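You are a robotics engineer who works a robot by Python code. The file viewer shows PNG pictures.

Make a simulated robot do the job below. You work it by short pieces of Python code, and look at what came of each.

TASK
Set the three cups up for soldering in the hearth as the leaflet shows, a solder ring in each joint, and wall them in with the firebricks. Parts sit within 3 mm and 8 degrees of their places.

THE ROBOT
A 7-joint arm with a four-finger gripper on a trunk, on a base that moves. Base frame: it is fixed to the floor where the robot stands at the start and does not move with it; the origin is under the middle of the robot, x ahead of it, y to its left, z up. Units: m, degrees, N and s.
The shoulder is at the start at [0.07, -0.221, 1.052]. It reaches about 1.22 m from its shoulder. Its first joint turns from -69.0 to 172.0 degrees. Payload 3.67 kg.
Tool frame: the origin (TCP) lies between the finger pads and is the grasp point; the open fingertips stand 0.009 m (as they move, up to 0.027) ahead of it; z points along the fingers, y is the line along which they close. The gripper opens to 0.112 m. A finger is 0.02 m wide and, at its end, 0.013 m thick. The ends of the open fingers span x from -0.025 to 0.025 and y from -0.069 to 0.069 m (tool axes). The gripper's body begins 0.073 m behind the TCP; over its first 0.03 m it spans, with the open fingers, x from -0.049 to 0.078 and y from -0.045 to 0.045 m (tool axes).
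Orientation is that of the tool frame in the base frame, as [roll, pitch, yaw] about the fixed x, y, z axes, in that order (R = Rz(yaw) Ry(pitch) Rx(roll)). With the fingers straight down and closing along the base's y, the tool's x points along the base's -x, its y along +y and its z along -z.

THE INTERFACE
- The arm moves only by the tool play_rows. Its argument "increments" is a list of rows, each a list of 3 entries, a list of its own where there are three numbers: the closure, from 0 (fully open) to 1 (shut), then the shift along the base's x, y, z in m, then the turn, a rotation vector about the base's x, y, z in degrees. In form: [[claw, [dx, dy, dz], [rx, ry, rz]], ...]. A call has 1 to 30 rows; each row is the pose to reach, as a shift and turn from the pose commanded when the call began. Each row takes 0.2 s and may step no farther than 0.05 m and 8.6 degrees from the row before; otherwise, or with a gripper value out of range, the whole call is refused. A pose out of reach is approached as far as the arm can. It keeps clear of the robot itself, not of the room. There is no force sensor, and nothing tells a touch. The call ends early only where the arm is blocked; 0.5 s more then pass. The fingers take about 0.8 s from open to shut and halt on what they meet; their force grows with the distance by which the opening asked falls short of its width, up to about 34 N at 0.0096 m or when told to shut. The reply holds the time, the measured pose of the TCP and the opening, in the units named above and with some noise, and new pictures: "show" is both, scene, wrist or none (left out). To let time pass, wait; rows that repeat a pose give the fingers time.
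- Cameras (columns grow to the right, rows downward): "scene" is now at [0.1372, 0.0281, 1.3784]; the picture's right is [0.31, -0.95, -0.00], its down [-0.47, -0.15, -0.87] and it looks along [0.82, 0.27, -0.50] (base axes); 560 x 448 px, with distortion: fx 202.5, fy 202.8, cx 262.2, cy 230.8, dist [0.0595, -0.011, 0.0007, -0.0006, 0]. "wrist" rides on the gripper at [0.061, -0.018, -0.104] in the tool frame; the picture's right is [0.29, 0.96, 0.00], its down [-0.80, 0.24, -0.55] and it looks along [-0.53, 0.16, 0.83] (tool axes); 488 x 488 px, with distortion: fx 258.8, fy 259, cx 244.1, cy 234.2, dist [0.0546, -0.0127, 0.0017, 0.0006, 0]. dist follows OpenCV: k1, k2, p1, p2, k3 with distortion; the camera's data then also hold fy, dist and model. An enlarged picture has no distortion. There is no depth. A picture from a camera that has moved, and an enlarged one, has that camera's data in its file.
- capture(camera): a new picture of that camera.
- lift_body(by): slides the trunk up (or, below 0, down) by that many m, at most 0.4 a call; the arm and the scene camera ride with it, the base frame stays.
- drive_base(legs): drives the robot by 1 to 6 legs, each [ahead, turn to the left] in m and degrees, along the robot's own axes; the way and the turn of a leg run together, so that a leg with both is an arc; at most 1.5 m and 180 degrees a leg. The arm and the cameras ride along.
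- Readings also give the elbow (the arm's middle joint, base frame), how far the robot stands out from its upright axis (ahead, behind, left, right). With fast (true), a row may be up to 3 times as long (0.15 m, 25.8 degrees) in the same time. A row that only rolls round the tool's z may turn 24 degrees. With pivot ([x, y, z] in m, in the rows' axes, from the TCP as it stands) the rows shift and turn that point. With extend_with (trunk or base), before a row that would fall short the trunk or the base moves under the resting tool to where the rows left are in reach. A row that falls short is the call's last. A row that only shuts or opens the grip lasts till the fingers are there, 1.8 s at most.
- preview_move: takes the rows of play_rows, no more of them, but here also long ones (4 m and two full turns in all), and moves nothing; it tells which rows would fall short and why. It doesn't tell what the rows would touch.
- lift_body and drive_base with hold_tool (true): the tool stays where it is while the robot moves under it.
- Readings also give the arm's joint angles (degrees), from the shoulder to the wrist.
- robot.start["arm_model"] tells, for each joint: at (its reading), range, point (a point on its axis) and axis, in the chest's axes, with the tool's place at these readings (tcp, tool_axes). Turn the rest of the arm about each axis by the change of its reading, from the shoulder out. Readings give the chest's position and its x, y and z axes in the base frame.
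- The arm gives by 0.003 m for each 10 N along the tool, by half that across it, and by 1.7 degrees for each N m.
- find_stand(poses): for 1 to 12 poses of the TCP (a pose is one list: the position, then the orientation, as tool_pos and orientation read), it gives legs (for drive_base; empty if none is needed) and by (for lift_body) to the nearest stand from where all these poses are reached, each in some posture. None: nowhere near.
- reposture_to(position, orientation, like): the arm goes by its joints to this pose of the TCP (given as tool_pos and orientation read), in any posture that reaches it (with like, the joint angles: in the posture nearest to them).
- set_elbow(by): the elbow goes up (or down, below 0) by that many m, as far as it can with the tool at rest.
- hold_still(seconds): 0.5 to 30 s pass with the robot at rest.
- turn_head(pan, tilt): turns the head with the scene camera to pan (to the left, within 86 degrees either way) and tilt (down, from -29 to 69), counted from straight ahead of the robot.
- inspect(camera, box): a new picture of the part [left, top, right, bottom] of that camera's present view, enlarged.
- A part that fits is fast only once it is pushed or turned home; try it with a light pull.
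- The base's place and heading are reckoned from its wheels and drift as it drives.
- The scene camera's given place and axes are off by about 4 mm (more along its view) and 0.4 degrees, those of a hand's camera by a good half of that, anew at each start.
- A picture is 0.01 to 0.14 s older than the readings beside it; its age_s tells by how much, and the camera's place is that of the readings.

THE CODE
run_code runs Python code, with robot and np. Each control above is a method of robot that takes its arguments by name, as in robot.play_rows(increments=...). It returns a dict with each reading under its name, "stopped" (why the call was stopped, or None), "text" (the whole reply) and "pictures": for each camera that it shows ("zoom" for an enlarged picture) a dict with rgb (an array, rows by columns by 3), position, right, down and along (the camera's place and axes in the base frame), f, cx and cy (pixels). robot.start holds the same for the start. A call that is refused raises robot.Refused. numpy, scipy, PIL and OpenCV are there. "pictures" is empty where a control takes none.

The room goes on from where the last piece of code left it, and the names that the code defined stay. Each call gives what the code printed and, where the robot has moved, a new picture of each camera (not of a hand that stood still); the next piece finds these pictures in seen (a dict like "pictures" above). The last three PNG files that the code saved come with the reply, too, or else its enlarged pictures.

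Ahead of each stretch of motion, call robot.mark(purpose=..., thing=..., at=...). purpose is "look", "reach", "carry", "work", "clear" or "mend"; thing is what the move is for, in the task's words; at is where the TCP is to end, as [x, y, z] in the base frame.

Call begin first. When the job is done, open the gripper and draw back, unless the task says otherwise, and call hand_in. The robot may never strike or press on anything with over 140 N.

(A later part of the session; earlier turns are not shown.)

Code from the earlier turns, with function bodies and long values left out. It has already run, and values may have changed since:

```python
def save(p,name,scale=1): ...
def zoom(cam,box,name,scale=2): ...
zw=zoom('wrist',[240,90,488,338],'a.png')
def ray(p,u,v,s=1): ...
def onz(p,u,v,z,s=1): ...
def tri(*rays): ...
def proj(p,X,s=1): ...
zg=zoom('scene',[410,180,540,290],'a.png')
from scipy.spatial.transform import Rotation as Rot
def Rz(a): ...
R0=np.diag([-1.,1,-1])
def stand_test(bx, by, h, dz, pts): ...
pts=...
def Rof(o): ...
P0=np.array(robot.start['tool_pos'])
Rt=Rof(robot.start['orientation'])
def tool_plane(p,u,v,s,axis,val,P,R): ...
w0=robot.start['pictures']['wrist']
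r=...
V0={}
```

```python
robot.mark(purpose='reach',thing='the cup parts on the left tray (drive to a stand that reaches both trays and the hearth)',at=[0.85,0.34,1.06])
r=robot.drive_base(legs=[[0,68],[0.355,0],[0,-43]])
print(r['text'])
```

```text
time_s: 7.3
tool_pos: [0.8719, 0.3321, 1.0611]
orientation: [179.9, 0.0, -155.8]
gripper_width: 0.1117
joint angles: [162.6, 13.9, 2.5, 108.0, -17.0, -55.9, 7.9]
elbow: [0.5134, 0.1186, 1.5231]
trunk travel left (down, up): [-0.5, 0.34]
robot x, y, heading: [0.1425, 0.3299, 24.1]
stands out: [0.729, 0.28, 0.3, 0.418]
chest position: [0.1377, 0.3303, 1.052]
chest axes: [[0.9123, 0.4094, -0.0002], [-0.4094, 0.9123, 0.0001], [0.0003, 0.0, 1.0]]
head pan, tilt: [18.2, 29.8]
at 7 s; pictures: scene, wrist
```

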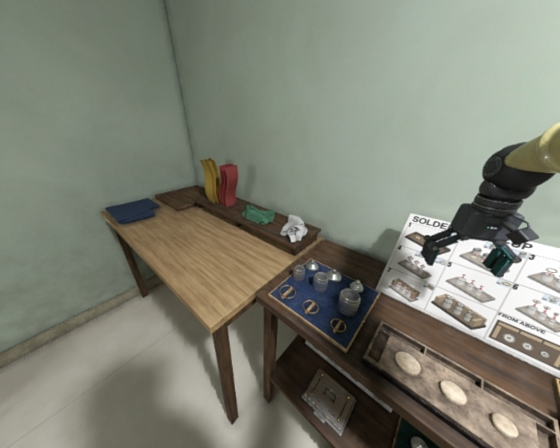

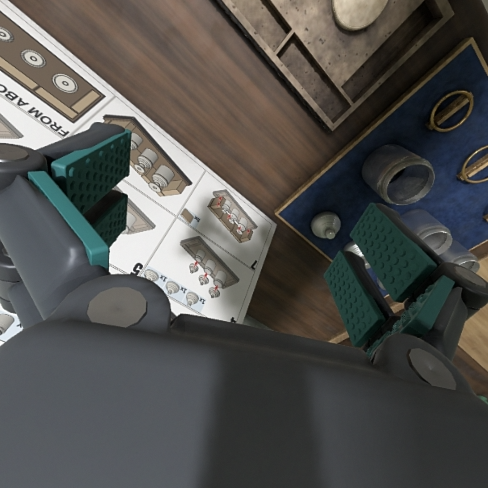

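```python
robot.mark(purpose='look',thing='hearth and both trays',at=list(r['tool_pos']))
r=robot.turn_head(pan=-34,tilt=46)
print(r['text'])
S=r['pictures']['scene']; print({k:v for k,v in S.items() if k!='rgb'})
W=robot.capture(camera='wrist')['pictures']['wrist']
print(Rof(r['orientation']).T@(W['position']-r['tool_pos']))
def zat(cam,X,half,name=None,scale=2,p=None):
    p=p or robot.capture(camera=cam)['pictures'][cam]
    u,v=proj(p,X)[0]
    H,Wd=p['rgb'].shape[:2]
    hx=half; hy=half*H/Wd
    u=min(max(u,hx),Wd-hx); v=min(max(v,hy),H-hy)
    z=robot.inspect(camera=cam,box=[int(round(u-hx)),int(round(v-hy)),int(round(u+hx)),int(round(v+hy))])['pictures']['zoom']
    if name: save(z,name,scale)
    return z
h1=zat('scene',[0.72,0.265,0.82],60,'a.png')
l1=zat('scene',[0.79,0.62,0.82],55,'b.png')
w1=zoom('wrist',[240,0,488,248],'c.png')
```

```text
time_s: 8.9
tool_pos: [0.8721, 0.3325, 1.061]
orientation: [-180.0, 0.0, -155.7]
gripper_width: 0.1117
joint angles: [162.6, 13.9, 2.5, 108.0, -17.0, -55.9, 7.9]
elbow: [0.5116, 0.1222, 1.5243]
trunk travel left (down, up): [-0.5, 0.34]
robot x, y, heading: [0.1425, 0.3299, 24.1]
stands out: [0.728, 0.28, 0.3, 0.418]
chest position: [0.1377, 0.33, 1.052]
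chest axes: [[0.9119, 0.4105, -0.0001], [-0.4105, 0.9119, 0.0004], [0.0003, -0.0003, 1.0]]
head pan, tilt: [-34.0, 46.0]
{'position': array([0.2639, 0.3365, 1.3537]), 'right': array([-0.1699, -0.9855, -0.0002]), 'down': array([-0.7089,  0.1223, -0.6946]), 'along': array([ 0.6846, -0.1178, -0.7194]), 'f': 202.5, 'cx': 262.2, 'cy': 230.8, 'fy': 202.8, 'dist': array([ 0.0595, -0.011 ,  0.0007, -0.0006,  0.    ]), 'model': 'radial', 'age_s': 0.027}
[ 0.0624 -0.0176 -0.1024]
at 9 s; pictures: scene, wrist, a.png, b.png, c.png
```

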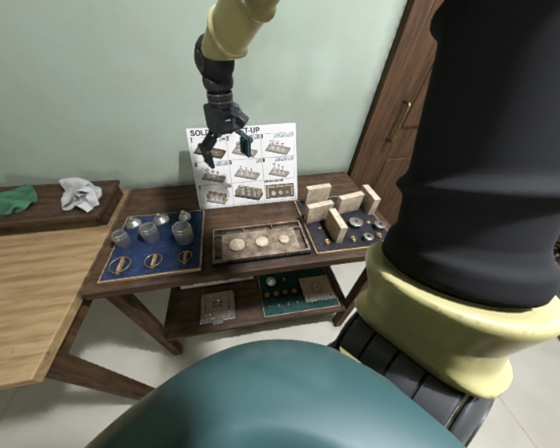

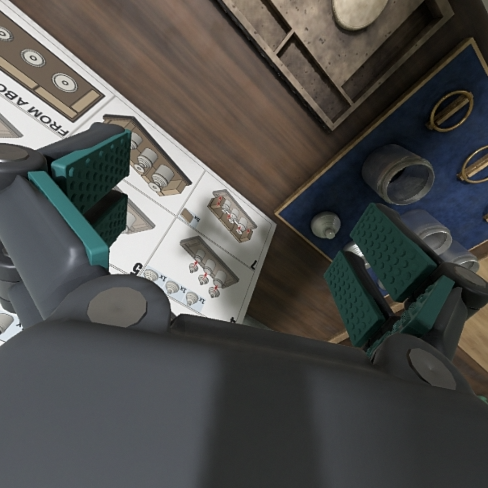

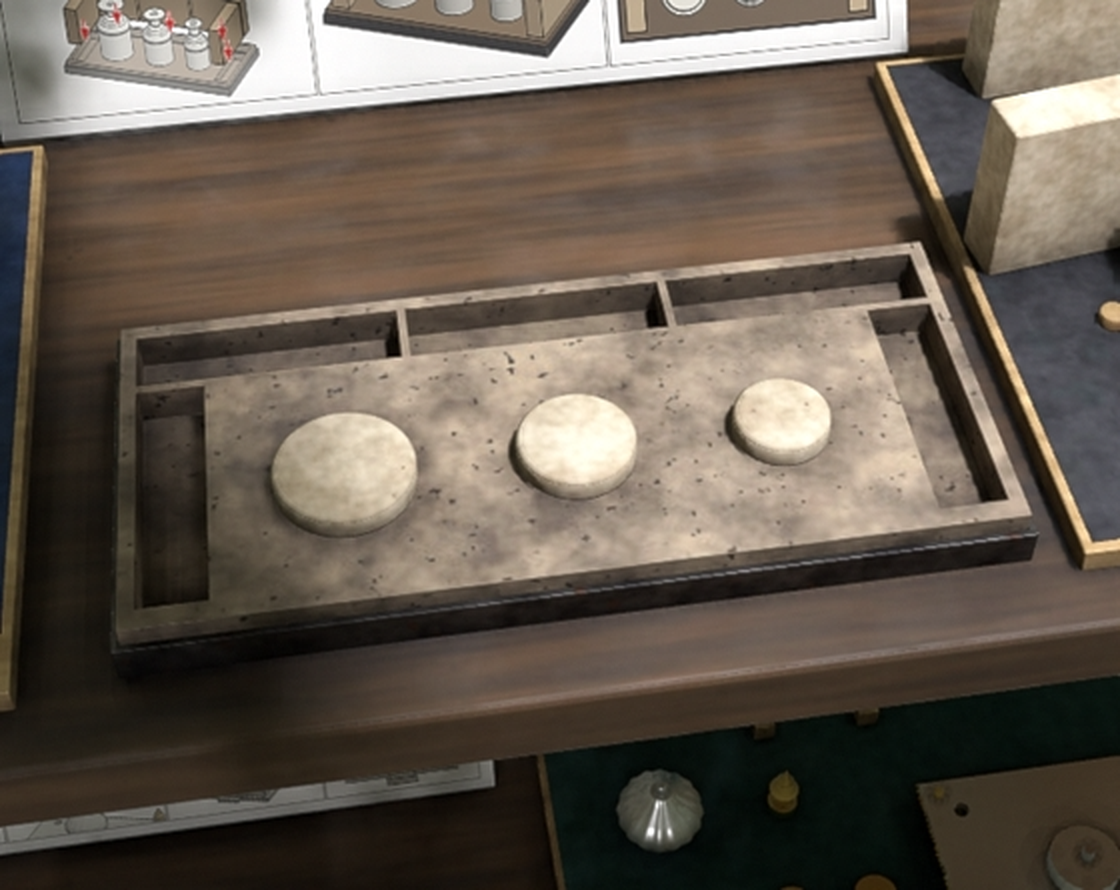

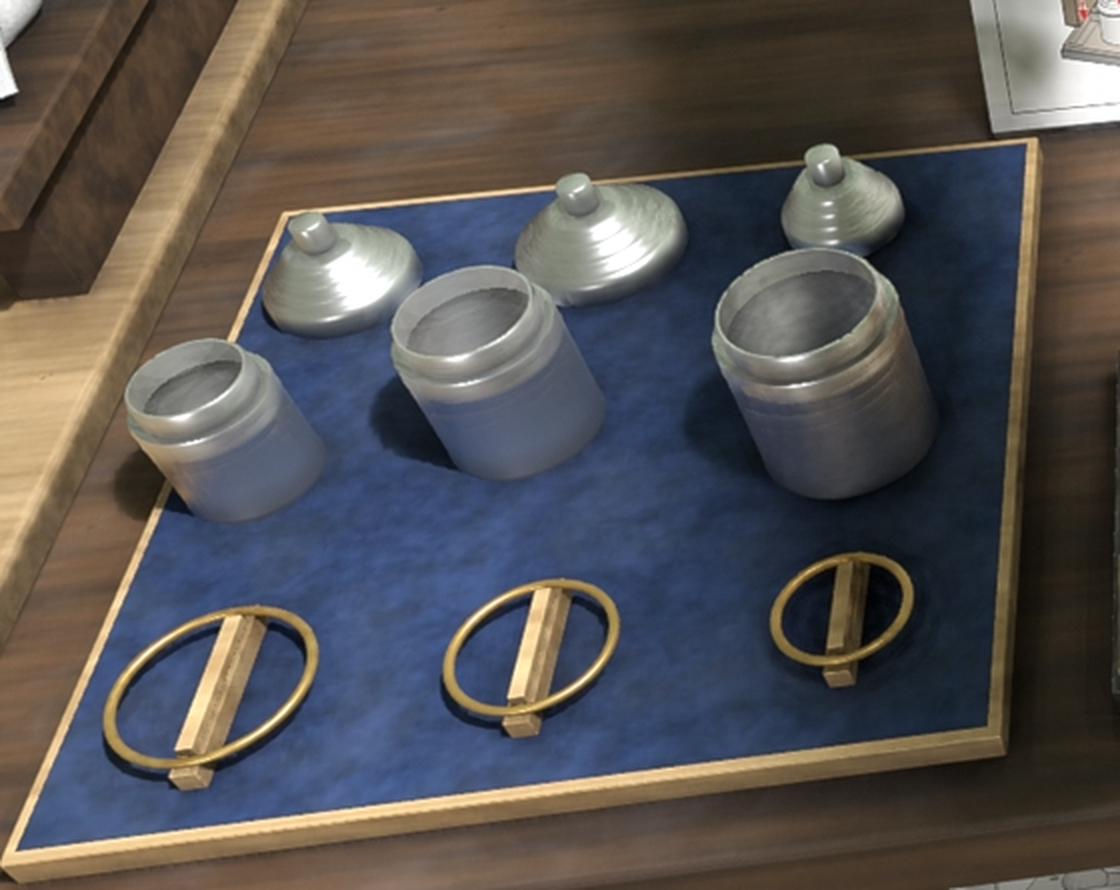

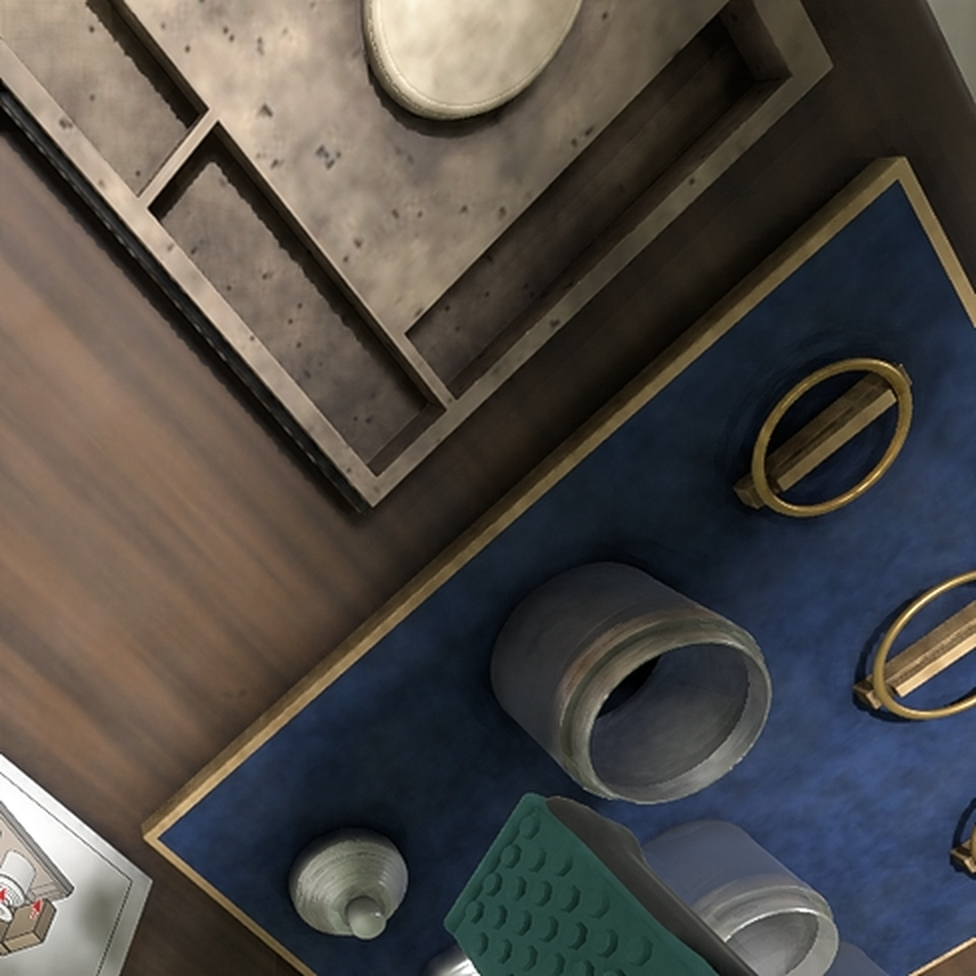

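```python
for k,(p,a,b) in {'hBL':(h1,(121,331),(373,506)),'hFL':(h1,(116,631),(832,66)),'slotL front in-left':(h1,(134,609),(792,76)),'slotL back right':(h1,(205,386),(405,334)),'slotL back left':(h1,(137,393),(455,400)),'slotB1 back left':(h1,(137,339),(376,477)),'slotB1 front right':(h1,(400,358),(218,121)),'slotB1 back right':(h1,(396,310),(147,208)),
 'trayFR':(l1,(1005,738),(906,156)),'trayBR':(l1,(1040,138),(143,836)),'domeS tip':(l1,(822,153),(368,923)),'ringS':(l1,(842,609),(832,437)),'bodyL top':(l1,(800,303),(680,723)),'leafBL':(l1,(993,135),(152,880))}.items():
    print(k,*tri(ray(p,*a,2),ray(w1,*b,2)))
```

```text
hBL [0.8061 0.424  0.8218] [2.8, 2.8]
hFL [0.6619 0.4269 0.8216] [2.1, 2.1]
slotL front in-left [0.6698 0.4208 0.8222] [1.9, 1.9]
slotL back right [0.7705 0.3929 0.8227] [2.2, 2.2]
slotL back left [0.7714 0.4183 0.8222] [2.5, 2.5]
slotB1 back left [0.8002 0.4178 0.8223] [2.8, 2.8]
slotB1 front right [0.7723 0.3175 0.8234] [2.5, 2.5]
slotB1 back right [0.7976 0.3165 0.8246] [2.4, 2.4]
trayFR [0.6516 0.4648 0.8087] [0.9, 0.9]
trayBR [0.9409 0.4588 0.8089] [3.3, 3.3]
domeS tip [0.9015 0.5315 0.8437] [3.6, 3.6]
ringS [0.7021 0.5142 0.8188] [2.5, 2.5]
bodyL top [0.7878 0.5207 0.8741] [2.3, 2.3]
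leafBL [0.9558 0.4798 0.8009] [3.4, 3.4]
at 9 s; pictures: none, as the robot has not moved
```

```python
lib = r'''
import numpy as np, cv2
from PIL import Image, ImageDraw
from scipy.spatial.transform import Rotation as Rot
from scipy.optimize import least_squares
from scipy.ndimage import map_coordinates, gaussian_filter
def ccam(p,G):
    """camera with calibration applied; G holds w0..w5 / s0..s5 (shift in camera axes m, turn rad)"""
    k=p['kind'][0]
    c=np.array([G.get(k+str(i),0.) for i in range(6)])
    A=np.stack([p['right'],p['down'],p['along']],1)
    U,_,Vt=np.linalg.svd(A);A=U@Vt
    pos=np.array(p['position'])+A@c[:3]
    if 'id' in p:
        pos=pos+np.array([G.get('v%s_%d'%(p['id'],i),0.) for i in range(3)])
        A=Rot.from_rotvec([G.get('v%s_%d'%(p['id'],i),0.) for i in range(3,6)]).as_matrix()@A
    A=A@Rot.from_rotvec(c[3:]).as_matrix()
    q=dict(p);q.update(position=pos,right=A[:,0],down=A[:,1],along=A[:,2]);return q
def project(p,X):
    X=np.atleast_2d(X)-p['position']
    z=X@p['along'];x=X@p['right']/z;y=X@p['down']/z
    if 'dist' in p:
        k1,k2,p1,p2,k3=p['dist'];r2=x*x+y*y;g=1+k1*r2+k2*r2**2+k3*r2**3
        x,y=x*g+2*p1*x*y+p2*(r2+2*x*x),y*g+p1*(r2+2*y*y)+2*p2*x*y
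    return np.stack([x*p['f']+p['cx'],y*p.get('fy',p['f'])+p['cy']],1)
EZ=np.array([0,0,1.])
def axes(n):
    n=np.array(n,float);n/=np.linalg.norm(n);a=np.array([1.,0,0]);a=a-n*(a@n);a/=np.linalg.norm(a);return a,np.cross(n,a),n
def circle(c,r,cam,a0=0,a1=360,n=60,up=EZ,tube=0.):
    """angles counted from the side that faces the camera"""
    c=np.array(c,float);e1,e2,e3=axes(up);d=cam['position0']-c if 'position0' in cam else cam['position']-c
    t=np.arctan2(d@e2,d@e1)+np.radians(np.linspace(a0,a1,n,endpoint=(a1-a0<360)))
    rad=np.outer(np.cos(t),e1)+np.outer(np.sin(t),e2);T=np.outer(-np.sin(t),e1)+np.outer(np.cos(t),e2)
    X=c+r*rad
    if tube:
        v=X-cam['position'];N=np.cross(v,T);N/=np.linalg.norm(N,axis=1)[:,None]
        X=X+tube*N*np.sign((N*rad).sum(1))[:,None]
    return X,T
def line(a,b,n=12,m=0.08):
    a=np.array(a,float);b=np.array(b,float);t=np.linspace(m,1-m,n)[:,None]
    return a+(b-a)*t,np.tile((b-a)/np.linalg.norm(b-a),(n,1))
def sil(c,r,h0,h1,cam,side,n=12,up=EZ):
    c=np.array(c,float);e1,e2,e3=axes(up);d=cam['position']-c;D=np.hypot(d@e1,d@e2)
    t=np.arctan2(d@e2,d@e1)+side*np.arccos(min(r/D,1));o=c+r*(np.cos(t)*e1+np.sin(t)*e2)
    return line(o+e3*h0,o+e3*h1,n)
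def prep(p):
    if '_g' not in p:
        im=p['rgb'].astype(float);im=np.sqrt(im/255.)*255 if False else im
        p['_g']=[gaussian_filter(im[...,i],0.7) for i in range(3)]
    return p['_g']
def edges(p,cam,X,T,k,thr=4.):
    u=project(cam,X);t=project(cam,X+1e-4*T)-u;t/=np.linalg.norm(t,axis=1)[:,None]+1e-12;n=np.stack([-t[:,1],t[:,0]],1)
    s=np.arange(-k-1,k+1.01,0.25);g=prep(p);H,W=g[0].shape;prof=0
    P=[]
    for ch in g:
        a=0
        for o in (-1.,0,1.):
            q=u[:,None,:]+n[:,None,:]*s[None,:,None]+o*t[:,None,:]
            a=a+map_coordinates(ch,[q[...,1],q[...,0]],order=1,mode='nearest')/3
        P.append(a)
    P=np.stack(P,-1);gr=np.linalg.norm(P[:,4:]-P[:,:-4],axis=-1)/1.732;ss=s[2:-2]
    w=gr*np.exp(-0.5*(ss/(k*0.9))**2)
    pk=np.zeros_like(gr,bool);pk[:,1:-1]=(gr[:,1:-1]>=gr[:,:-2])&(gr[:,1:-1]>=gr[:,2:])
    i=np.argmax(w*pk,1);i=np.clip(i,2,len(ss)-3);R=np.arange(len(i))
    a,b,c=gr[R,i-2],gr[R,i],gr[R,i+2];den=a-2*b+c
    off=ss[i]+np.clip(np.where(den<-1e-9,0.5*(a-c)/np.minimum(den,-1e-9),0),-1,1)*0.5
    e=u+n*off[:,None]
    ok=(b>thr)&pk[R,i]&(e[:,0]>2)&(e[:,0]<W-3)&(e[:,1]>2)&(e[:,1]<H-3)
    if p.get('mask') is not None:
        ok&=~p['mask'][np.clip(e[:,1].round().astype(int),0,H-1),np.clip(e[:,0].round().astype(int),0,W-1)]
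    return e,n,ok
def fit(G,free,obs,ks=(6,3,2),prior=None,pts=(),verbose=True,scale=0.5):
    """obs: list of (picture, fn(G,cam)->list of (X,T)); pts: (picture, fn(G)->X, (u,v), sigma)"""
    G=dict(G);prior=prior or {}
    for f in free: G.setdefault(f,0.)
    for k in ks:
        M=[]
        for p,fn in obs:
            cam=ccam(p,G);cs=fn(G,cam);X=np.vstack([c[0] for c in cs]);T=np.vstack([c[1] for c in cs])
            M.append(edges(p,cam,X,T,k))
        def res(x,split=False):
            g=dict(G);g.update(zip(free,x*1e-3));out=[]
            for (p,fn),(e,n,ok) in zip(obs,M):
                cam=ccam(p,g);X=np.vstack([c[0] for c in fn(g,cam)])
                out.append(((project(cam,X)-e)*n).sum(1)[ok])
            if split: return out
            out=[np.sign(o)*scale*np.sqrt(2*np.log1p(0.5*(o/(scale*max(1,k/2)))**2))*max(1,k/2) for o in out]
            for p,fn,uv,sg in pts: out.append((project(ccam(p,g),fn(g))[0]-uv)/sg)
            out.append(np.array([(g[f]-m)/sg for f,(m,sg) in prior.items() if f in free]))
            return np.concatenate(out)
        s=least_squares(res,np.array([G[f] for f in free])*1e3,diff_step=None,x_scale=1.0,max_nfev=25)
        G.update(zip(free,s.x*1e-3))
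    if verbose:
        try: sd=np.sqrt(np.diag(np.linalg.pinv(s.jac.T@s.jac)))
        except Exception: sd=s.x*0
        print(' '.join('%s=%.2f(%.2f)'%(f,v,d) for f,v,d in zip(free,s.x,sd) if f[0]!='v' or verbose>1))
        print('  median px, n:',[(round(float(np.median(np.abs(o))),2) if len(o) else None,len(o)) for o in res(s.x,True)])
    return G
def overlay(p,G,fns,name=None,scale=2,crop=True,size=None,pad=20):
    cam=ccam(p,G);U=[]
    for fn in fns:
        for X,T in fn(G,cam): U.append(project(cam,X))
    im=Image.fromarray(p['rgb']);x0=y0=0
    if crop and U:
        A=np.vstack(U);x0,y0=[int(max(0,v)) for v in A.min(0)-pad];x1=int(min(im.width,A[:,0].max()+pad));y1=int(min(im.height,A[:,1].max()+pad))
        im=im.crop((x0,y0,x1,y1))
    if size: scale=size/max(im.size)
    w,h=im.size;im=im.resize((int(round(w*scale)),int(round(h*scale))),Image.BICUBIC);sx=im.width/w;sy=im.height/h;d=ImageDraw.Draw(im)
    for u in U:
        for a,b in u:
            a=(a-x0+0.5)*sx-0.5;b=(b-y0+0.5)*sy-0.5;d.ellipse([a-1,b-1,a+1,b+1],fill=(255,0,0))
    if name: im.save(name)
    return im
def sheet(ims,name,cols=None):
    ims=[Image.fromarray(i['rgb']) if isinstance(i,dict) else i for i in ims];cols=cols or len(ims)
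    rows=[ims[i:i+cols] for i in range(0,len(ims),cols)]
    S=Image.new('RGB',(max(sum(i.width for i in r) for r in rows),sum(max(i.height for i in r) for r in rows)));y=0
    for r in rows:
        x=0
        for i in r: S.paste(i,(x,y));x+=i.width
        y+=max(i.height for i in r)
    S.save(name)
'''
open('vis.py','w').write(lib); exec(lib)
def shot(cam,X=None,half=None,box=None):
    if box is None:
        p=robot.capture(camera=cam)['pictures'][cam]; p['kind']=cam
        if X is None: return p
        u,v=project(ccam(p,G),X)[0]; H,Wd=p['rgb'].shape[:2]; hx=half; hy=half*H/Wd
        u=min(max(u,hx),Wd-hx); v=min(max(v,hy),H-hy)
        box=[int(round(u-hx)),int(round(v-hy)),int(round(u+hx)),int(round(v+hy))]
    z=robot.inspect(camera=cam,box=box)['pictures']['zoom']; z['kind']=cam
    return z
for p in (h1,l1): p['kind']='scene'
w1['kind']='wrist'
G={}
# hearth model: centre hx,hy, yaw ha, top hz; half sizes hA (x), hB (y); slots
G.update(hx=.731,hy=.264,ha=0.0,hz=.822,hA=.072,hB=.161,sL=.051,sW=.0128,sx=.0535,sp=.105,ex=-.0135,ey=.143)
def HP(g,x,y,z=0): 
    c,s=np.cos(g['ha']),np.sin(g['ha']); return np.array([g['hx']+c*x-s*y,g['hy']+s*x+c*y,g['hz']+z])
def slots(g): return {'B1':(g['sx'],g['sp'],g['sW'],g['sL']),'B2':(g['sx'],0,g['sW'],g['sL']),'B3':(g['sx'],-g['sp'],g['sW'],g['sL']),'SL':(g['ex'],g['ey'],g['sL'],g['sW']),'SR':(g['ex'],-g['ey'],g['sL'],g['sW'])}
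def rect(g,x,y,a,b,z=0,n=(8,8)):
    P=[HP(g,x-a,y-b,z),HP(g,x+a,y-b,z),HP(g,x+a,y+b,z),HP(g,x-a,y+b,z)]
    return [line(P[i],P[(i+1)%4],max(3,int(np.linalg.norm(P[i]-P[(i+1)%4])/0.007)),0.12) for i in range(4)]
def hearth(g,cam):
    out=[]
    for k,s in slots(g).items(): out+=rect(g,*s)
    return out
def cor(slot,i,j): return lambda g: HP(g,slots(g)[slot][0]+i*slots(g)[slot][2],slots(g)[slot][1]+j*slots(g)[slot][3])
def px(u,v,s=2): return np.array([u/s-.5,v/s-.5])
pts=[(h1,cor('SL',-1,1),px(134,609),1),(h1,cor('SL',-1,-1),px(209,599),1),(h1,cor('SL',1,-1),px(205,386),1),(h1,cor('SL',1,1),px(137,393),1),(h1,cor('B1',1,1),px(137,339),1),(h1,cor('B1',-1,-1),px(400,358),1),(h1,cor('B1',1,-1),px(396,310),1),
(h1,cor('B2',1,-1),px(655,281),1),(h1,cor('B3',1,-1),px(908,252),1),(h1,cor('B3',-1,-1),px(927,297),1),(h1,cor('SR',1,1),px(866,310),1),(h1,cor('SR',1,-1),px(930,303),1),(h1,cor('SR',-1,-1),px(1007,498),1),(h1,cor('SR',-1,1),px(938,506),1)]
G=fit(G,['hx','hy','ha','sL','sW','sp','ex','ey'],[],ks=(1,),pts=pts)
G=fit(G,['hx','hy','ha','sL','sW','sp','ex','ey'],[(h1,hearth)],ks=(2,1.5))
overlay(h1,G,[hearth],'a.png',size=1200)
```

```text
hx=733.36(0.46) hy=265.41(0.22) ha=-13.58(1.82) sL=50.76(0.25) sW=13.00(0.23) sp=105.48(0.37) ex=-13.72(0.58) ey=143.35(0.27)
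  median px, n: []
hx=733.09(0.13) hy=265.32(0.09) ha=-14.76(1.06) sL=51.04(0.16) sW=12.87(0.08) sp=105.44(0.24) ex=-13.86(0.32) ey=143.50(0.11)
  median px, n: [(0.11, 170)]
at 9 s; pictures: a.png
```

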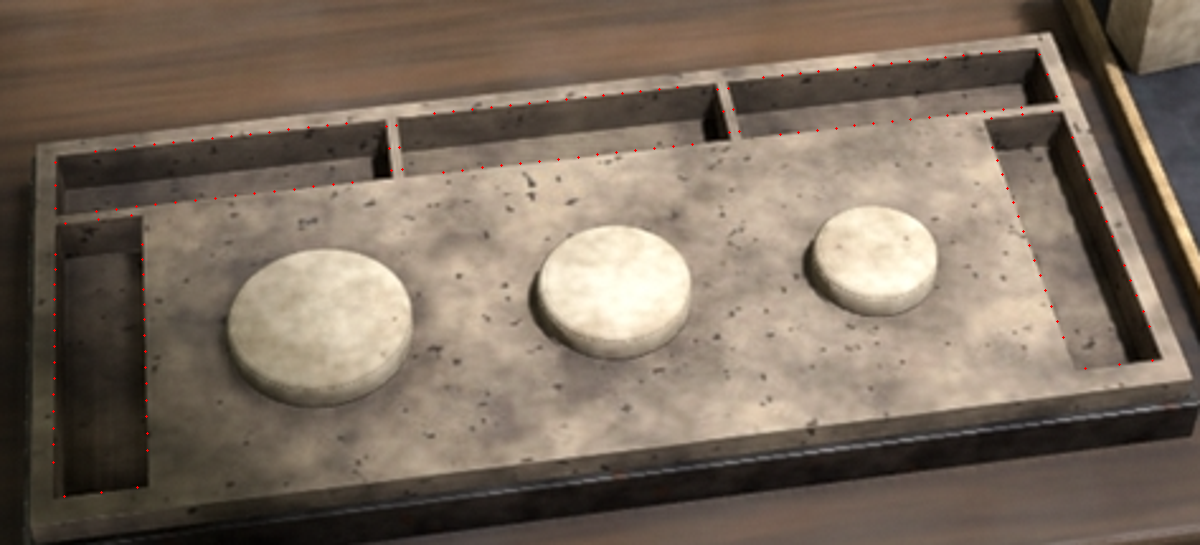

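```python
h2=shot('scene',[0.72,0.31,0.82],46); h3=shot('scene',[0.72,0.21,0.82],46)
l2=shot('scene',[0.79,0.62,0.82],46)
rr=shot('scene',[0.76,-0.05,0.83],50)
wa=shot('wrist',box=[340,130,440,230]); wb=shot('wrist',box=[400,70,488,158]); wc=shot('wrist',box=[310,0,410,100]); wd=shot('wrist',box=[285,185,367,267])
for p in V0.values(): p['kind']='scene'; p['id']='0'
sheet([wa,wb,wc,wd],'a.png',2)
save(l2,'b.png',2); save(rr,'c.png',2)
```

```text
at 9 s; pictures: a.png, b.png, c.png
```

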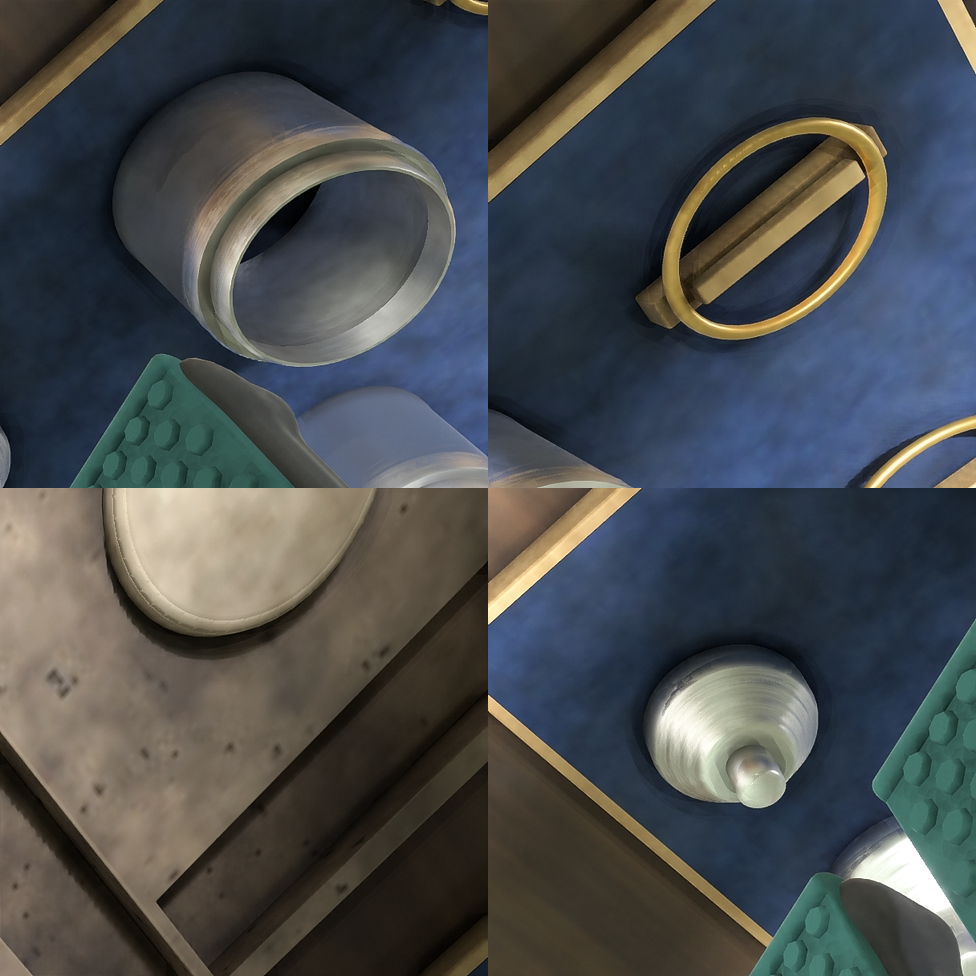

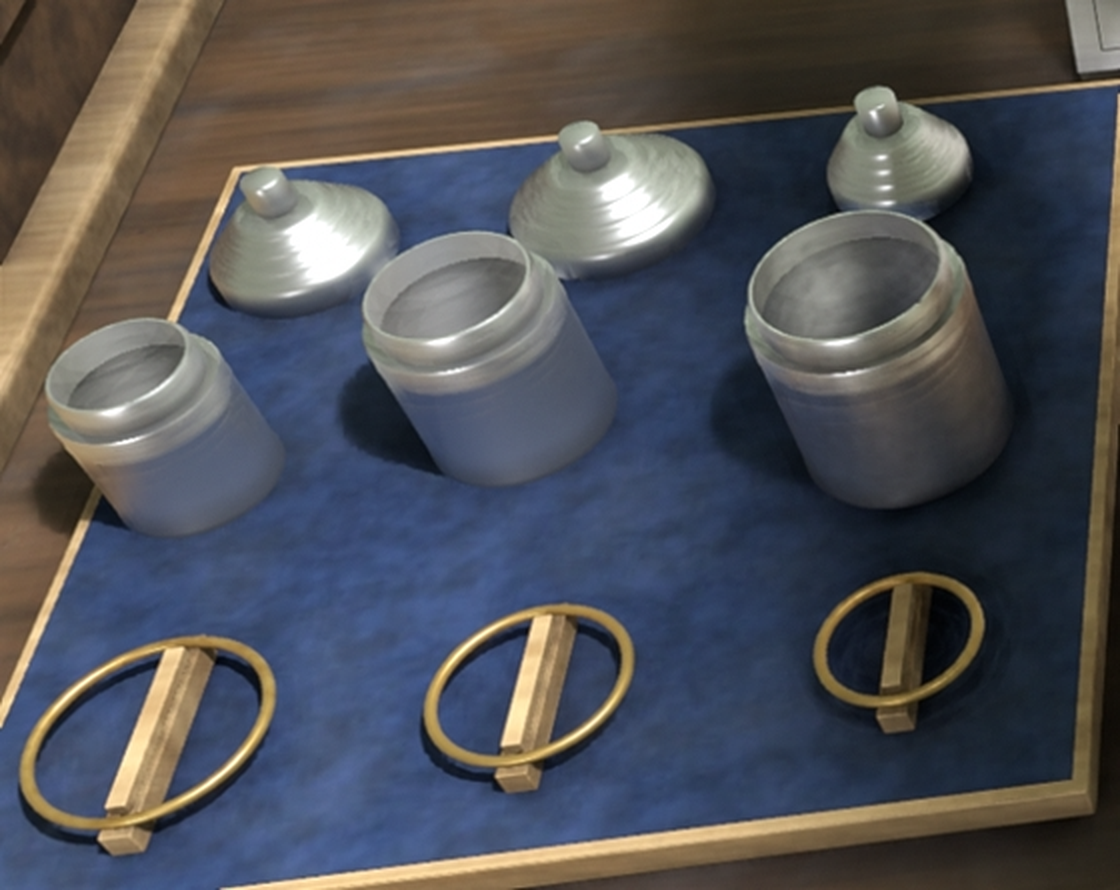

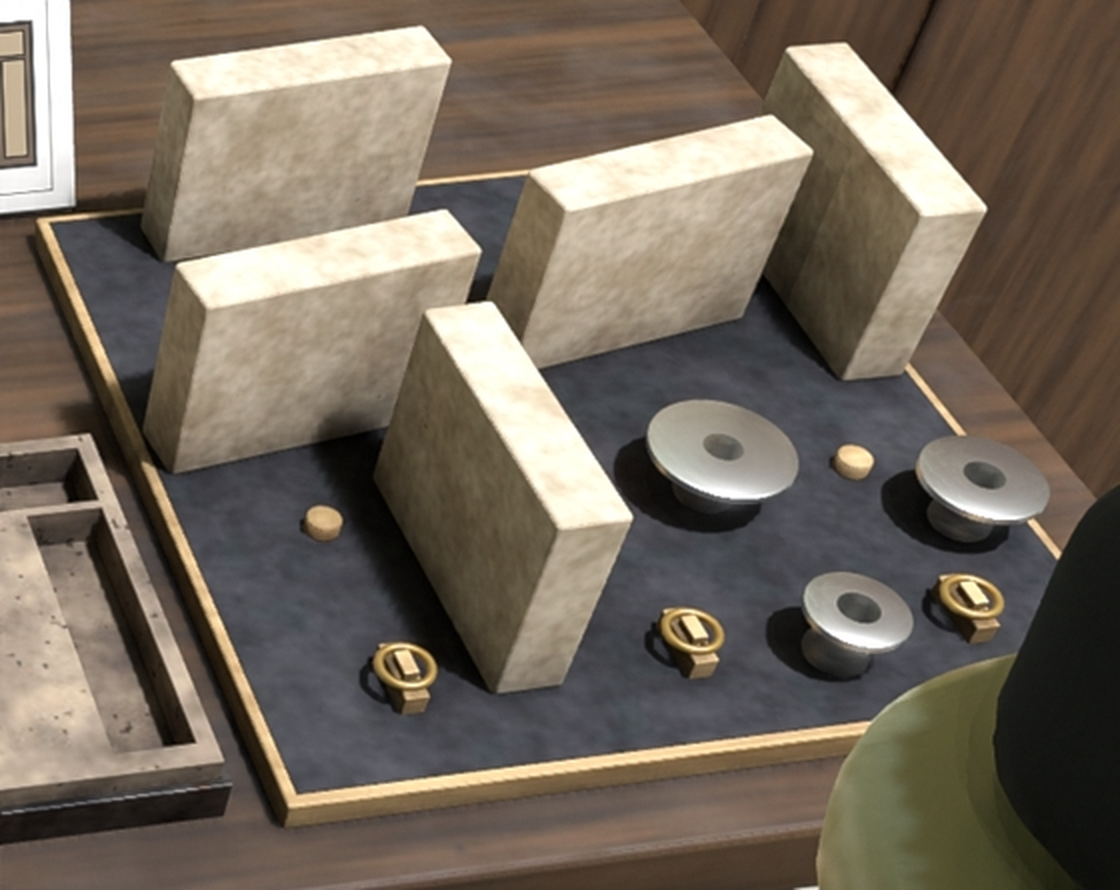

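```python
def C(g,k): return np.array([g[k+'x'],g[k+'y'],g[k+'z']])
def UP(g,k): return np.array([g.get(k+'a',0.),g.get(k+'b',0.),1.])/np.linalg.norm([g.get(k+'a',0.),g.get(k+'b',0.),1.])
# body: base centre C, radius R, shoulder height H, neck radius N, top height T
def body(k,d=None,parts='bst'):
    d=d or k
    def fn(g,cam):
        c=C(g,k);u=UP(g,k);o=[]
        if 'b' in parts: o+=[circle(c,g[d+'R'],cam,-70,70,30,u)]
        if 's' in parts: o+=[sil(c,g[d+'R'],0.004,g[d+'H']-0.004,cam,s,12,u) for s in(-1,1)]
        if 't' in parts: o+=[circle(c+u*g[d+'T'],g[d+'N'],cam,110,250,30,u),circle(c+u*g[d+'T'],g[d+'I'],cam,-70,70,30,u)]
        if 'h' in parts: o+=[circle(c+u*g[d+'H'],g[d+'R'],cam,-70,70,30,u)]
        return o
    return fn
def ring(k,d=None,a0=0,a1=360):
    d=d or k
    return lambda g,cam:[circle(C(g,k),g[d+'R'],cam,a0,a1,50,UP(g,k),tube=s*g[d+'t']) for s in(-1,1)]
def boss(k):
    def fn(g,cam):
        c=np.array([g[k+'x'],g[k+'y'],g['hz']])
        return [circle(c+EZ*g['bossH'],g[k+'R'],cam,100,260,30),circle(c,g[k+'R'],cam,-60,60,20)]
    return fn
def cpts(p,k,rk,uvs,z=0):
    pass
def circ_from(p,uvs,z,s=2):
    P=np.array([onz(ccam(p,G),u,v,z,s) for u,v in uvs])[:,:2]
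    A=np.c_[2*P,np.ones(len(P))];x=np.linalg.lstsq(A,(P**2).sum(1),rcond=None)[0];return x[0],x[1],np.sqrt(x[2]+x[0]**2+x[1]**2)
for k,uv in {'rL':[(26,770),(100,822),(268,700),(200,642),(70,697),(215,775)],'rM':[(430,710),(500,762),(628,660),(560,609),(470,642),(595,722)],'rS':[(820,655),(880,700),(978,625),(920,579),(845,608),(950,675)]}.items():
    x,y,R=circ_from(l2,uv,.818);G.update({k+'x':x,k+'y':y,k+'z':.818,k+'R':R,k+'t':.0014})
    G=fit(G,[k+'x',k+'y',k+'R',k+'t'],[(l2,ring(k))],ks=(2,1.5))
for k,(b,t) in {'bL':([(815,478),(850,501),(890,507),(950,490),(1000,448),(1013,410)],[(750,290),(790,235),(870,210),(935,230),(950,265)]),'bM':([(445,470),(490,486),(540,475),(590,445),(616,405)],[(363,310),(400,255),(470,231),(515,240),(531,268)]),'bS':([(130,527),(170,535),(220,523),(265,493),(285,455)],[(47,385),(85,335),(140,318),(175,323),(190,345)])}.items():
    x,y,R=circ_from(l2,b,.808)
    zz=np.arange(.83,.9,.0005);e=[np.hypot(*(np.array(circ_from(l2,t,z)[:2])-[x,y])) for z in zz];zt=zz[np.argmin(e)];N=circ_from(l2,t,zt)[2]
    G.update({k+'x':x,k+'y':y,k+'z':.808,k+'R':R,k+'T':zt-.808,k+'N':N,k+'I':N-.0012,k+'H':zt-.808-.009})
    G=fit(G,[k+s for s in 'xyRTNI'],[(l2,body(k))],ks=(3,2,1.5))
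G['bossH']=.008
for k,(x,y,R) in {'oL':(.712,.345,.025),'oM':(.711,.26,.021),'oS':(.71,.183,.017)}.items():
    G.update({k+'x':x,k+'y':y,k+'R':R})
for k,uv in {'oL':[(272,470),(300,425),(345,412),(395,427),(417,465)],'oM':[(516,442),(535,408),(577,393),(618,406),(636,440)],'oS':[(733,417),(750,389),(782,378),(815,390),(831,418)]}.items():
    x,y,R=circ_from(h1,uv,.83);G.update({k+'x':x,k+'y':y,k+'R':R})
G=fit(G,[k+s for k in('oL','oM','oS') for s in 'xyR']+['bossH'],[(p,boss(k)) for p in (h2,h3) for k in('oL','oM','oS')],ks=(3,2,1.5))
overlay(l2,G,[ring('rL'),ring('rM'),ring('rS')]+[body(k,parts='bsth') for k in('bL','bM','bS')],'a.png',size=1200)
overlay(h2,G,[boss(k) for k in('oL','oM','oS')],'b.png',size=1000)
```

```text
rLx=707.29(0.12) rLy=707.74(0.10) rLR=28.73(0.07) rLt=1.27(0.06)
  median px, n: [(0.4, 100)]
rMx=705.94(0.12) rMy=612.34(0.10) rMR=24.66(0.07) rMt=1.28(0.06)
  median px, n: [(0.39, 99)]
rSx=704.47(0.11) rSy=516.82(0.09) rSR=20.67(0.07) rSt=1.47(0.06)
  median px, n: [(0.17, 100)]
bLx=791.25(0.24) bLy=523.97(0.12) bLR=29.95(0.12) bLT=65.19(0.43) bLN=26.28(0.35) bLI=25.02(0.31)
  median px, n: [(0.11, 111)]
bMx=815.61(0.26) bMy=637.91(0.16) bMR=26.04(0.12) bMT=56.24(0.42) bMN=22.25(0.36) bMI=20.96(0.33)
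  median px, n: [(0.13, 103)]
bSx=807.51(0.24) bSy=726.38(0.19) bSR=21.97(0.11) bST=48.04(0.41) bSN=18.23(0.38) bSI=16.97(0.33)
  median px, n: [(0.16, 104)]
oLx=714.74(0.22) oLy=345.84(0.13) oLR=25.81(0.17) oMx=714.22(0.22) oMy=260.30(0.13) oMR=21.15(0.17) oSx=712.18(0.21) oSy=183.22(0.13) oSR=17.75(0.17) bossH=9.17(0.43)
  median px, n: [(0.18, 50), (0.13, 46), (0.14, 48), (0.12, 46), (0.16, 45), (0.13, 47)]
at 9 s; pictures: a.png, b.png
```

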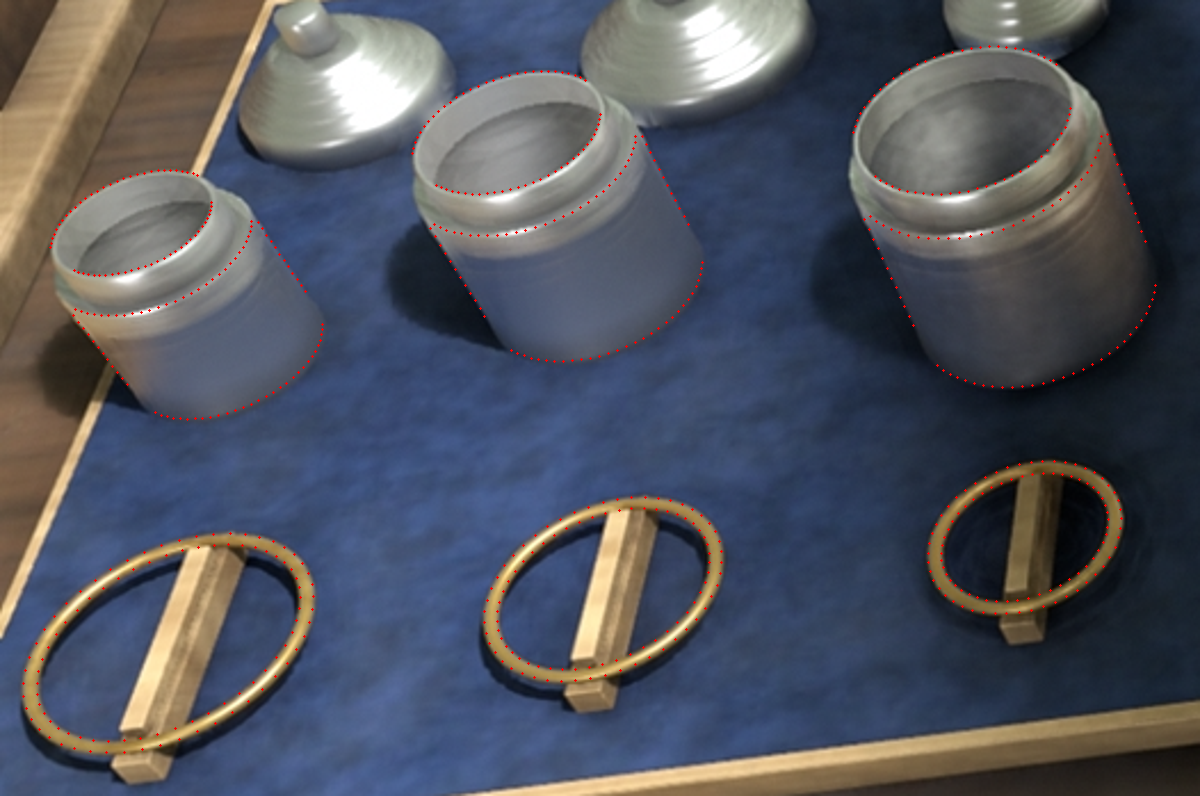

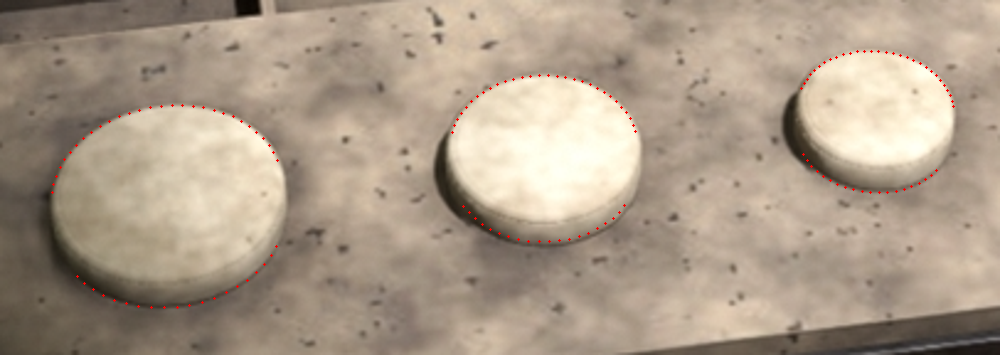

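```python
PR={}
for i in range(3): PR['w%d'%i]=(0,.0015); PR['s%d'%i]=(0,.003)
for i in range(3,6): PR['w%d'%i]=(0,.003); PR['s%d'%i]=(0,.005)
CAMS=list(PR)
pts2=pts+[(w1,cor('SL',-1,1),px(792,76),1),(w1,cor('SL',1,-1),px(405,334),1),(w1,cor('SL',1,1),px(455,400),1),(w1,cor('B1',1,1),px(376,477),1),(w1,cor('B1',-1,-1),px(218,121),1),(w1,cor('B1',1,-1),px(147,208),1),
 (w1,lambda g:C(g,'rS'),px(832,437),2),(l1,lambda g:C(g,'rS'),px(842,609),2),(w1,lambda g:C(g,'bL')+EZ*g['bLT'],px(680,723),2),(l1,lambda g:C(g,'bL')+EZ*g['bLT'],px(800,303),2)]
G=fit(G,CAMS+['hx','hy','hz','ha','rSx','rSy','rSz','bLx','bLy','bLz'],[],ks=(1,),pts=pts2,prior=PR)
for k in('rL','rM','rS'): G[k+'t']=.0016
def hsub(*names): return lambda g,cam:[l for n in names for l in rect(g,*slots(g)[n])]
OBS=[(h1,hearth),(h2,hearth),(h3,hearth),(w1,hsub('B1','B2','SL')),(l2,ring('rS')),(wb,ring('rS')),(w1,ring('rS')),(l2,body('bL')),(wa,body('bL'))]
fr=CAMS+['hx','hy','hz','ha','sL','sW','sp','ex','ey']+['rS'+s for s in 'xyzRt']+['bL'+s for s in 'xyzRTNI']
G=fit(G,fr,OBS,ks=(5,3,2,1.5),prior=PR)
sheet([overlay(wa,G,[body('bL',parts='bsth')],size=600),overlay(wb,G,[ring('rS')],size=600)],'a.png')
```

```text
w0=-0.05(1.40) s0=2.09(2.28) w1=0.73(1.41) s1=2.10(2.21) w2=0.19(1.39) s2=-0.63(1.76) w3=-1.42(2.87) s3=-2.45(2.98) w4=0.58(2.82) s4=2.45(3.05) w5=-1.07(2.71) s5=6.42(2.75) hx=730.46(1.63) hy=262.43(1.68) hz=818.98(1.70) ha=-22.47(3.33) rSx=701.78(1.90) rSy=513.78(2.08) rSz=816.70(2.29) bLx=787.73(1.90) bLy=519.58(2.16) bLz=807.65(2.32)
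  median px, n: []
w0=0.10(1.44) s0=0.74(1.89) w1=0.20(1.39) s1=0.40(2.05) w2=-0.01(1.42) s2=0.28(2.78) w3=-1.97(1.43) s3=-3.74(1.88) w4=0.39(1.93) s4=4.51(2.09) w5=-2.16(2.13) s5=5.00(1.98) hx=730.31(1.47) hy=261.94(1.47) hz=819.55(2.69) ha=-21.96(2.64) sL=51.00(0.30) sW=12.89(0.08) sp=105.39(0.63) ex=-13.68(0.41) ey=143.50(0.85) rSx=702.40(1.49) rSy=513.20(1.91) rSz=817.46(2.71) rSR=20.62(0.12) rSt=1.49(0.02) bLx=788.38(1.56) bLy=519.39(1.95) bLz=807.76(2.78) bLR=29.83(0.18) bLT=65.10(0.47) bLN=26.13(0.22) bLI=24.84(0.19)
  median px, n: [(0.13, 170), (0.12, 126), (0.1, 115), (0.06, 81), (0.16, 100), (0.14, 100), (0.24, 96), (0.13, 111), (0.21, 111)]
at 9 s; pictures: a.png
```

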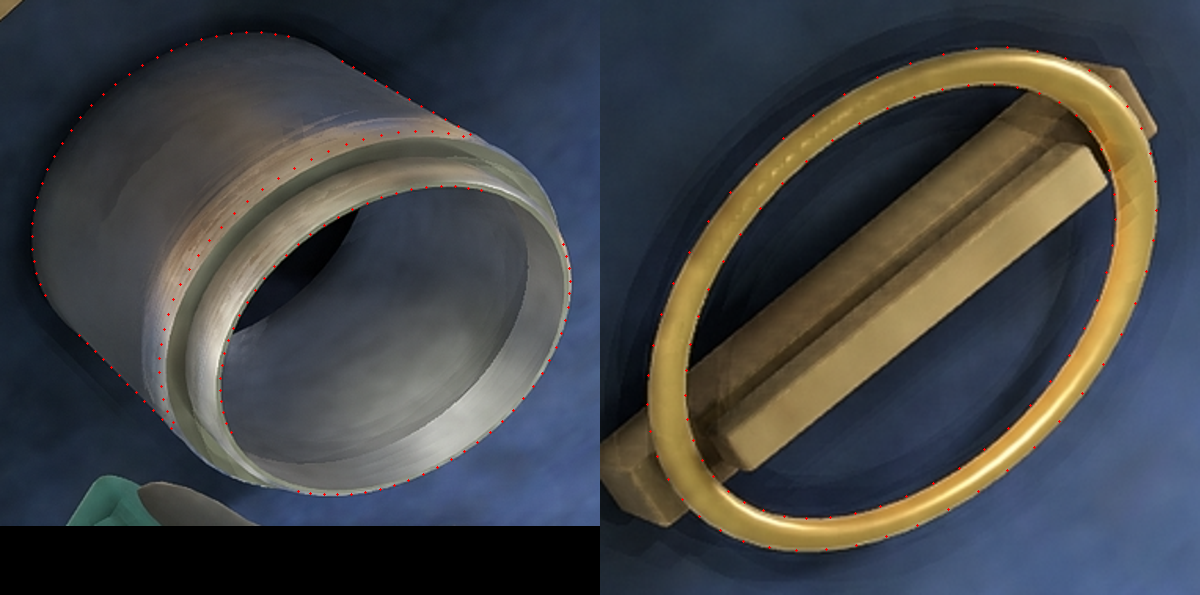

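```python
mot = r'''
def tipz(w): return -0.028+np.sqrt(0.055**2-(w/2-0.016)**2)
def claw(w): return float(np.clip(1-w/0.112,0,1))
def Rpsi(psi): return Rz(psi)@R0
def seg(wps,start,vmax=0.046,acc=0.016,v0=0.0,v1=0.0,rad=0.03,rmax=8.0):
    """wps: (P,psi,w[,vlimit]) ; rounded polyline sampled with a trapezoid speed (m per row). returns rows (w,P,psi)"""
    K=[np.r_[start[0],start[1],start[2]]]+[np.r_[w[0],w[1],w[2]] for w in wps]
    VL=[w[3] if len(w)>3 else vmax for w in wps]
    D=[];V=[];prev=K[0]
    def lin(a,b,v):
        for t in np.linspace(0,1,60)[1:]: D.append(a+(b-a)*t);V.append(v)
    D.append(K[0]);V.append(VL[0])
    for i in range(1,len(K)):
        if i<len(K)-1:
            l0=np.linalg.norm((K[i]-K[i-1])[:3]);l1=np.linalg.norm((K[i+1]-K[i])[:3])
            rr=rad[i-1] if np.ndim(rad) else rad
            a=K[i]+(K[i-1]-K[i])*min(rr/max(l0,1e-9),0.5);b=K[i]+(K[i+1]-K[i])*min(rr/max(l1,1e-9),0.5)
            lin(prev,a,VL[i-1])
            for t in np.linspace(0,1,60)[1:]: D.append((1-t)**2*a+2*t*(1-t)*K[i]+t*t*b);V.append(VL[i-1]*(1-t)+VL[i]*t)
            prev=b
        else: lin(prev,K[i],VL[i-1])
    D=np.array(D);V=np.array(V);d=np.diff(D,axis=0)
    ds=np.maximum(np.linalg.norm(d[:,:3],axis=1),np.abs(d[:,3])*vmax/rmax)+1e-9
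    v=V.copy();v[0]=min(v[0],max(v0,1e-4));v[-1]=min(v[-1],max(v1,1e-4))
    for i in range(1,len(v)): v[i]=min(v[i],np.sqrt(v[i-1]**2+2*acc*ds[i-1]))
    for i in range(len(v)-2,-1,-1): v[i]=min(v[i],np.sqrt(v[i+1]**2+2*acc*ds[i]))
    T=np.r_[0,np.cumsum(2*ds/(v[1:]+v[:-1]))];n=max(1,int(np.ceil(T[-1])))
    ts=np.linspace(0,T[-1],n+1)[1:];Q=np.stack([np.interp(ts,T,D[:,j]) for j in range(5)],1)
    return [(q[4],q[:3],q[3]) for q in Q]
LOG=[]
def last(rows): return (rows[-1][1],rows[-1][2],rows[-1][0])
def now(): return (CMD['P'],CMD['psi'],CMD['w'])
def play(rows,quiet=False):
    r=None
    for i in range(0,len(rows),30):
        ch=rows[i:i+30]
        inc=[[claw(w),[float(x) for x in P-CMD['P']],[0.,0.,float(psi-CMD['psi'])]] for w,P,psi in ch]
        r=robot.play_rows(increments=inc)
        CMD.update(P=np.array(ch[-1][1]),psi=ch[-1][2],w=ch[-1][0])
        LOG.append((dict(CMD),{k:v for k,v in r.items() if k!='pictures'}))
        if r['stopped']: print('STOPPED',r['text']);raise RuntimeError('stopped')
    if not quiet: report(r)
    return r
def report(r):
    e=Rot.from_matrix(Rof(r['orientation'])@Rpsi(CMD['psi']).T).as_rotvec(degrees=True)
    print('t',r['time_s'],'cmd',CMD['P'],'psi %.1f'%CMD['psi'],'| read-cmd mm',np.round((np.array(r['tool_pos'])-CMD['P'])*1e3,1),'deg',np.round(e,2),'| width',r['gripper_width'],'asked %.4f'%CMD['w'],'| q',r['joint angles'],'chest z',r['chest position'][2])
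'''
open('mot.py','w').write(mot); exec(mot)
CMD=dict(P=np.array([0.872,0.3323,1.061]),psi=24.25,w=0.112)
hov=np.array([G['bLx'],G['bLy'],0.93])
rows=seg([([0.80,0.49,1.0],3,0.088),(hov,0,0.082)],now(),rad=0.06)
print(len(rows))
robot.mark(purpose='reach',thing='large cup body',at=[G['bLx'],G['bLy'],0.868])
r=play(rows)
W=shot('wrist'); print({k:v for k,v in W.items() if k!='rgb'})
print(Rof(r['orientation']).T@(W['position']-r['tool_pos']), Rpsi(0).T@(W['position']-CMD['P']))
```

```text
9
t 11.6 cmd [0.7884 0.5194 0.93  ] psi 0.0 | read-cmd mm [-0.1  0.4  1. ] deg [ 0.  -0.1  0.1] | width 0.0825 asked 0.0820 | q [152.6, -5.3, 10.9, 111.9, -0.5, -40.2, 36.6] chest z 1.0522
{'position': array([0.7258, 0.5012, 1.0336]), 'right': array([-0.29  ,  0.957 ,  0.0006]), 'down': array([0.7966, 0.241 , 0.5543]), 'along': array([ 0.5303,  0.1613, -0.8323]), 'f': 258.8, 'cx': 244.1, 'cy': 234.2, 'fy': 259.0, 'dist': array([ 0.0546, -0.0127,  0.0017,  0.0006,  0.    ]), 'model': 'radial', 'age_s': 0.033, 'kind': 'wrist'}
[ 0.0624 -0.0185 -0.1027] [ 0.0626 -0.0182 -0.1036]
at 12 s; pictures: scene, wrist
```

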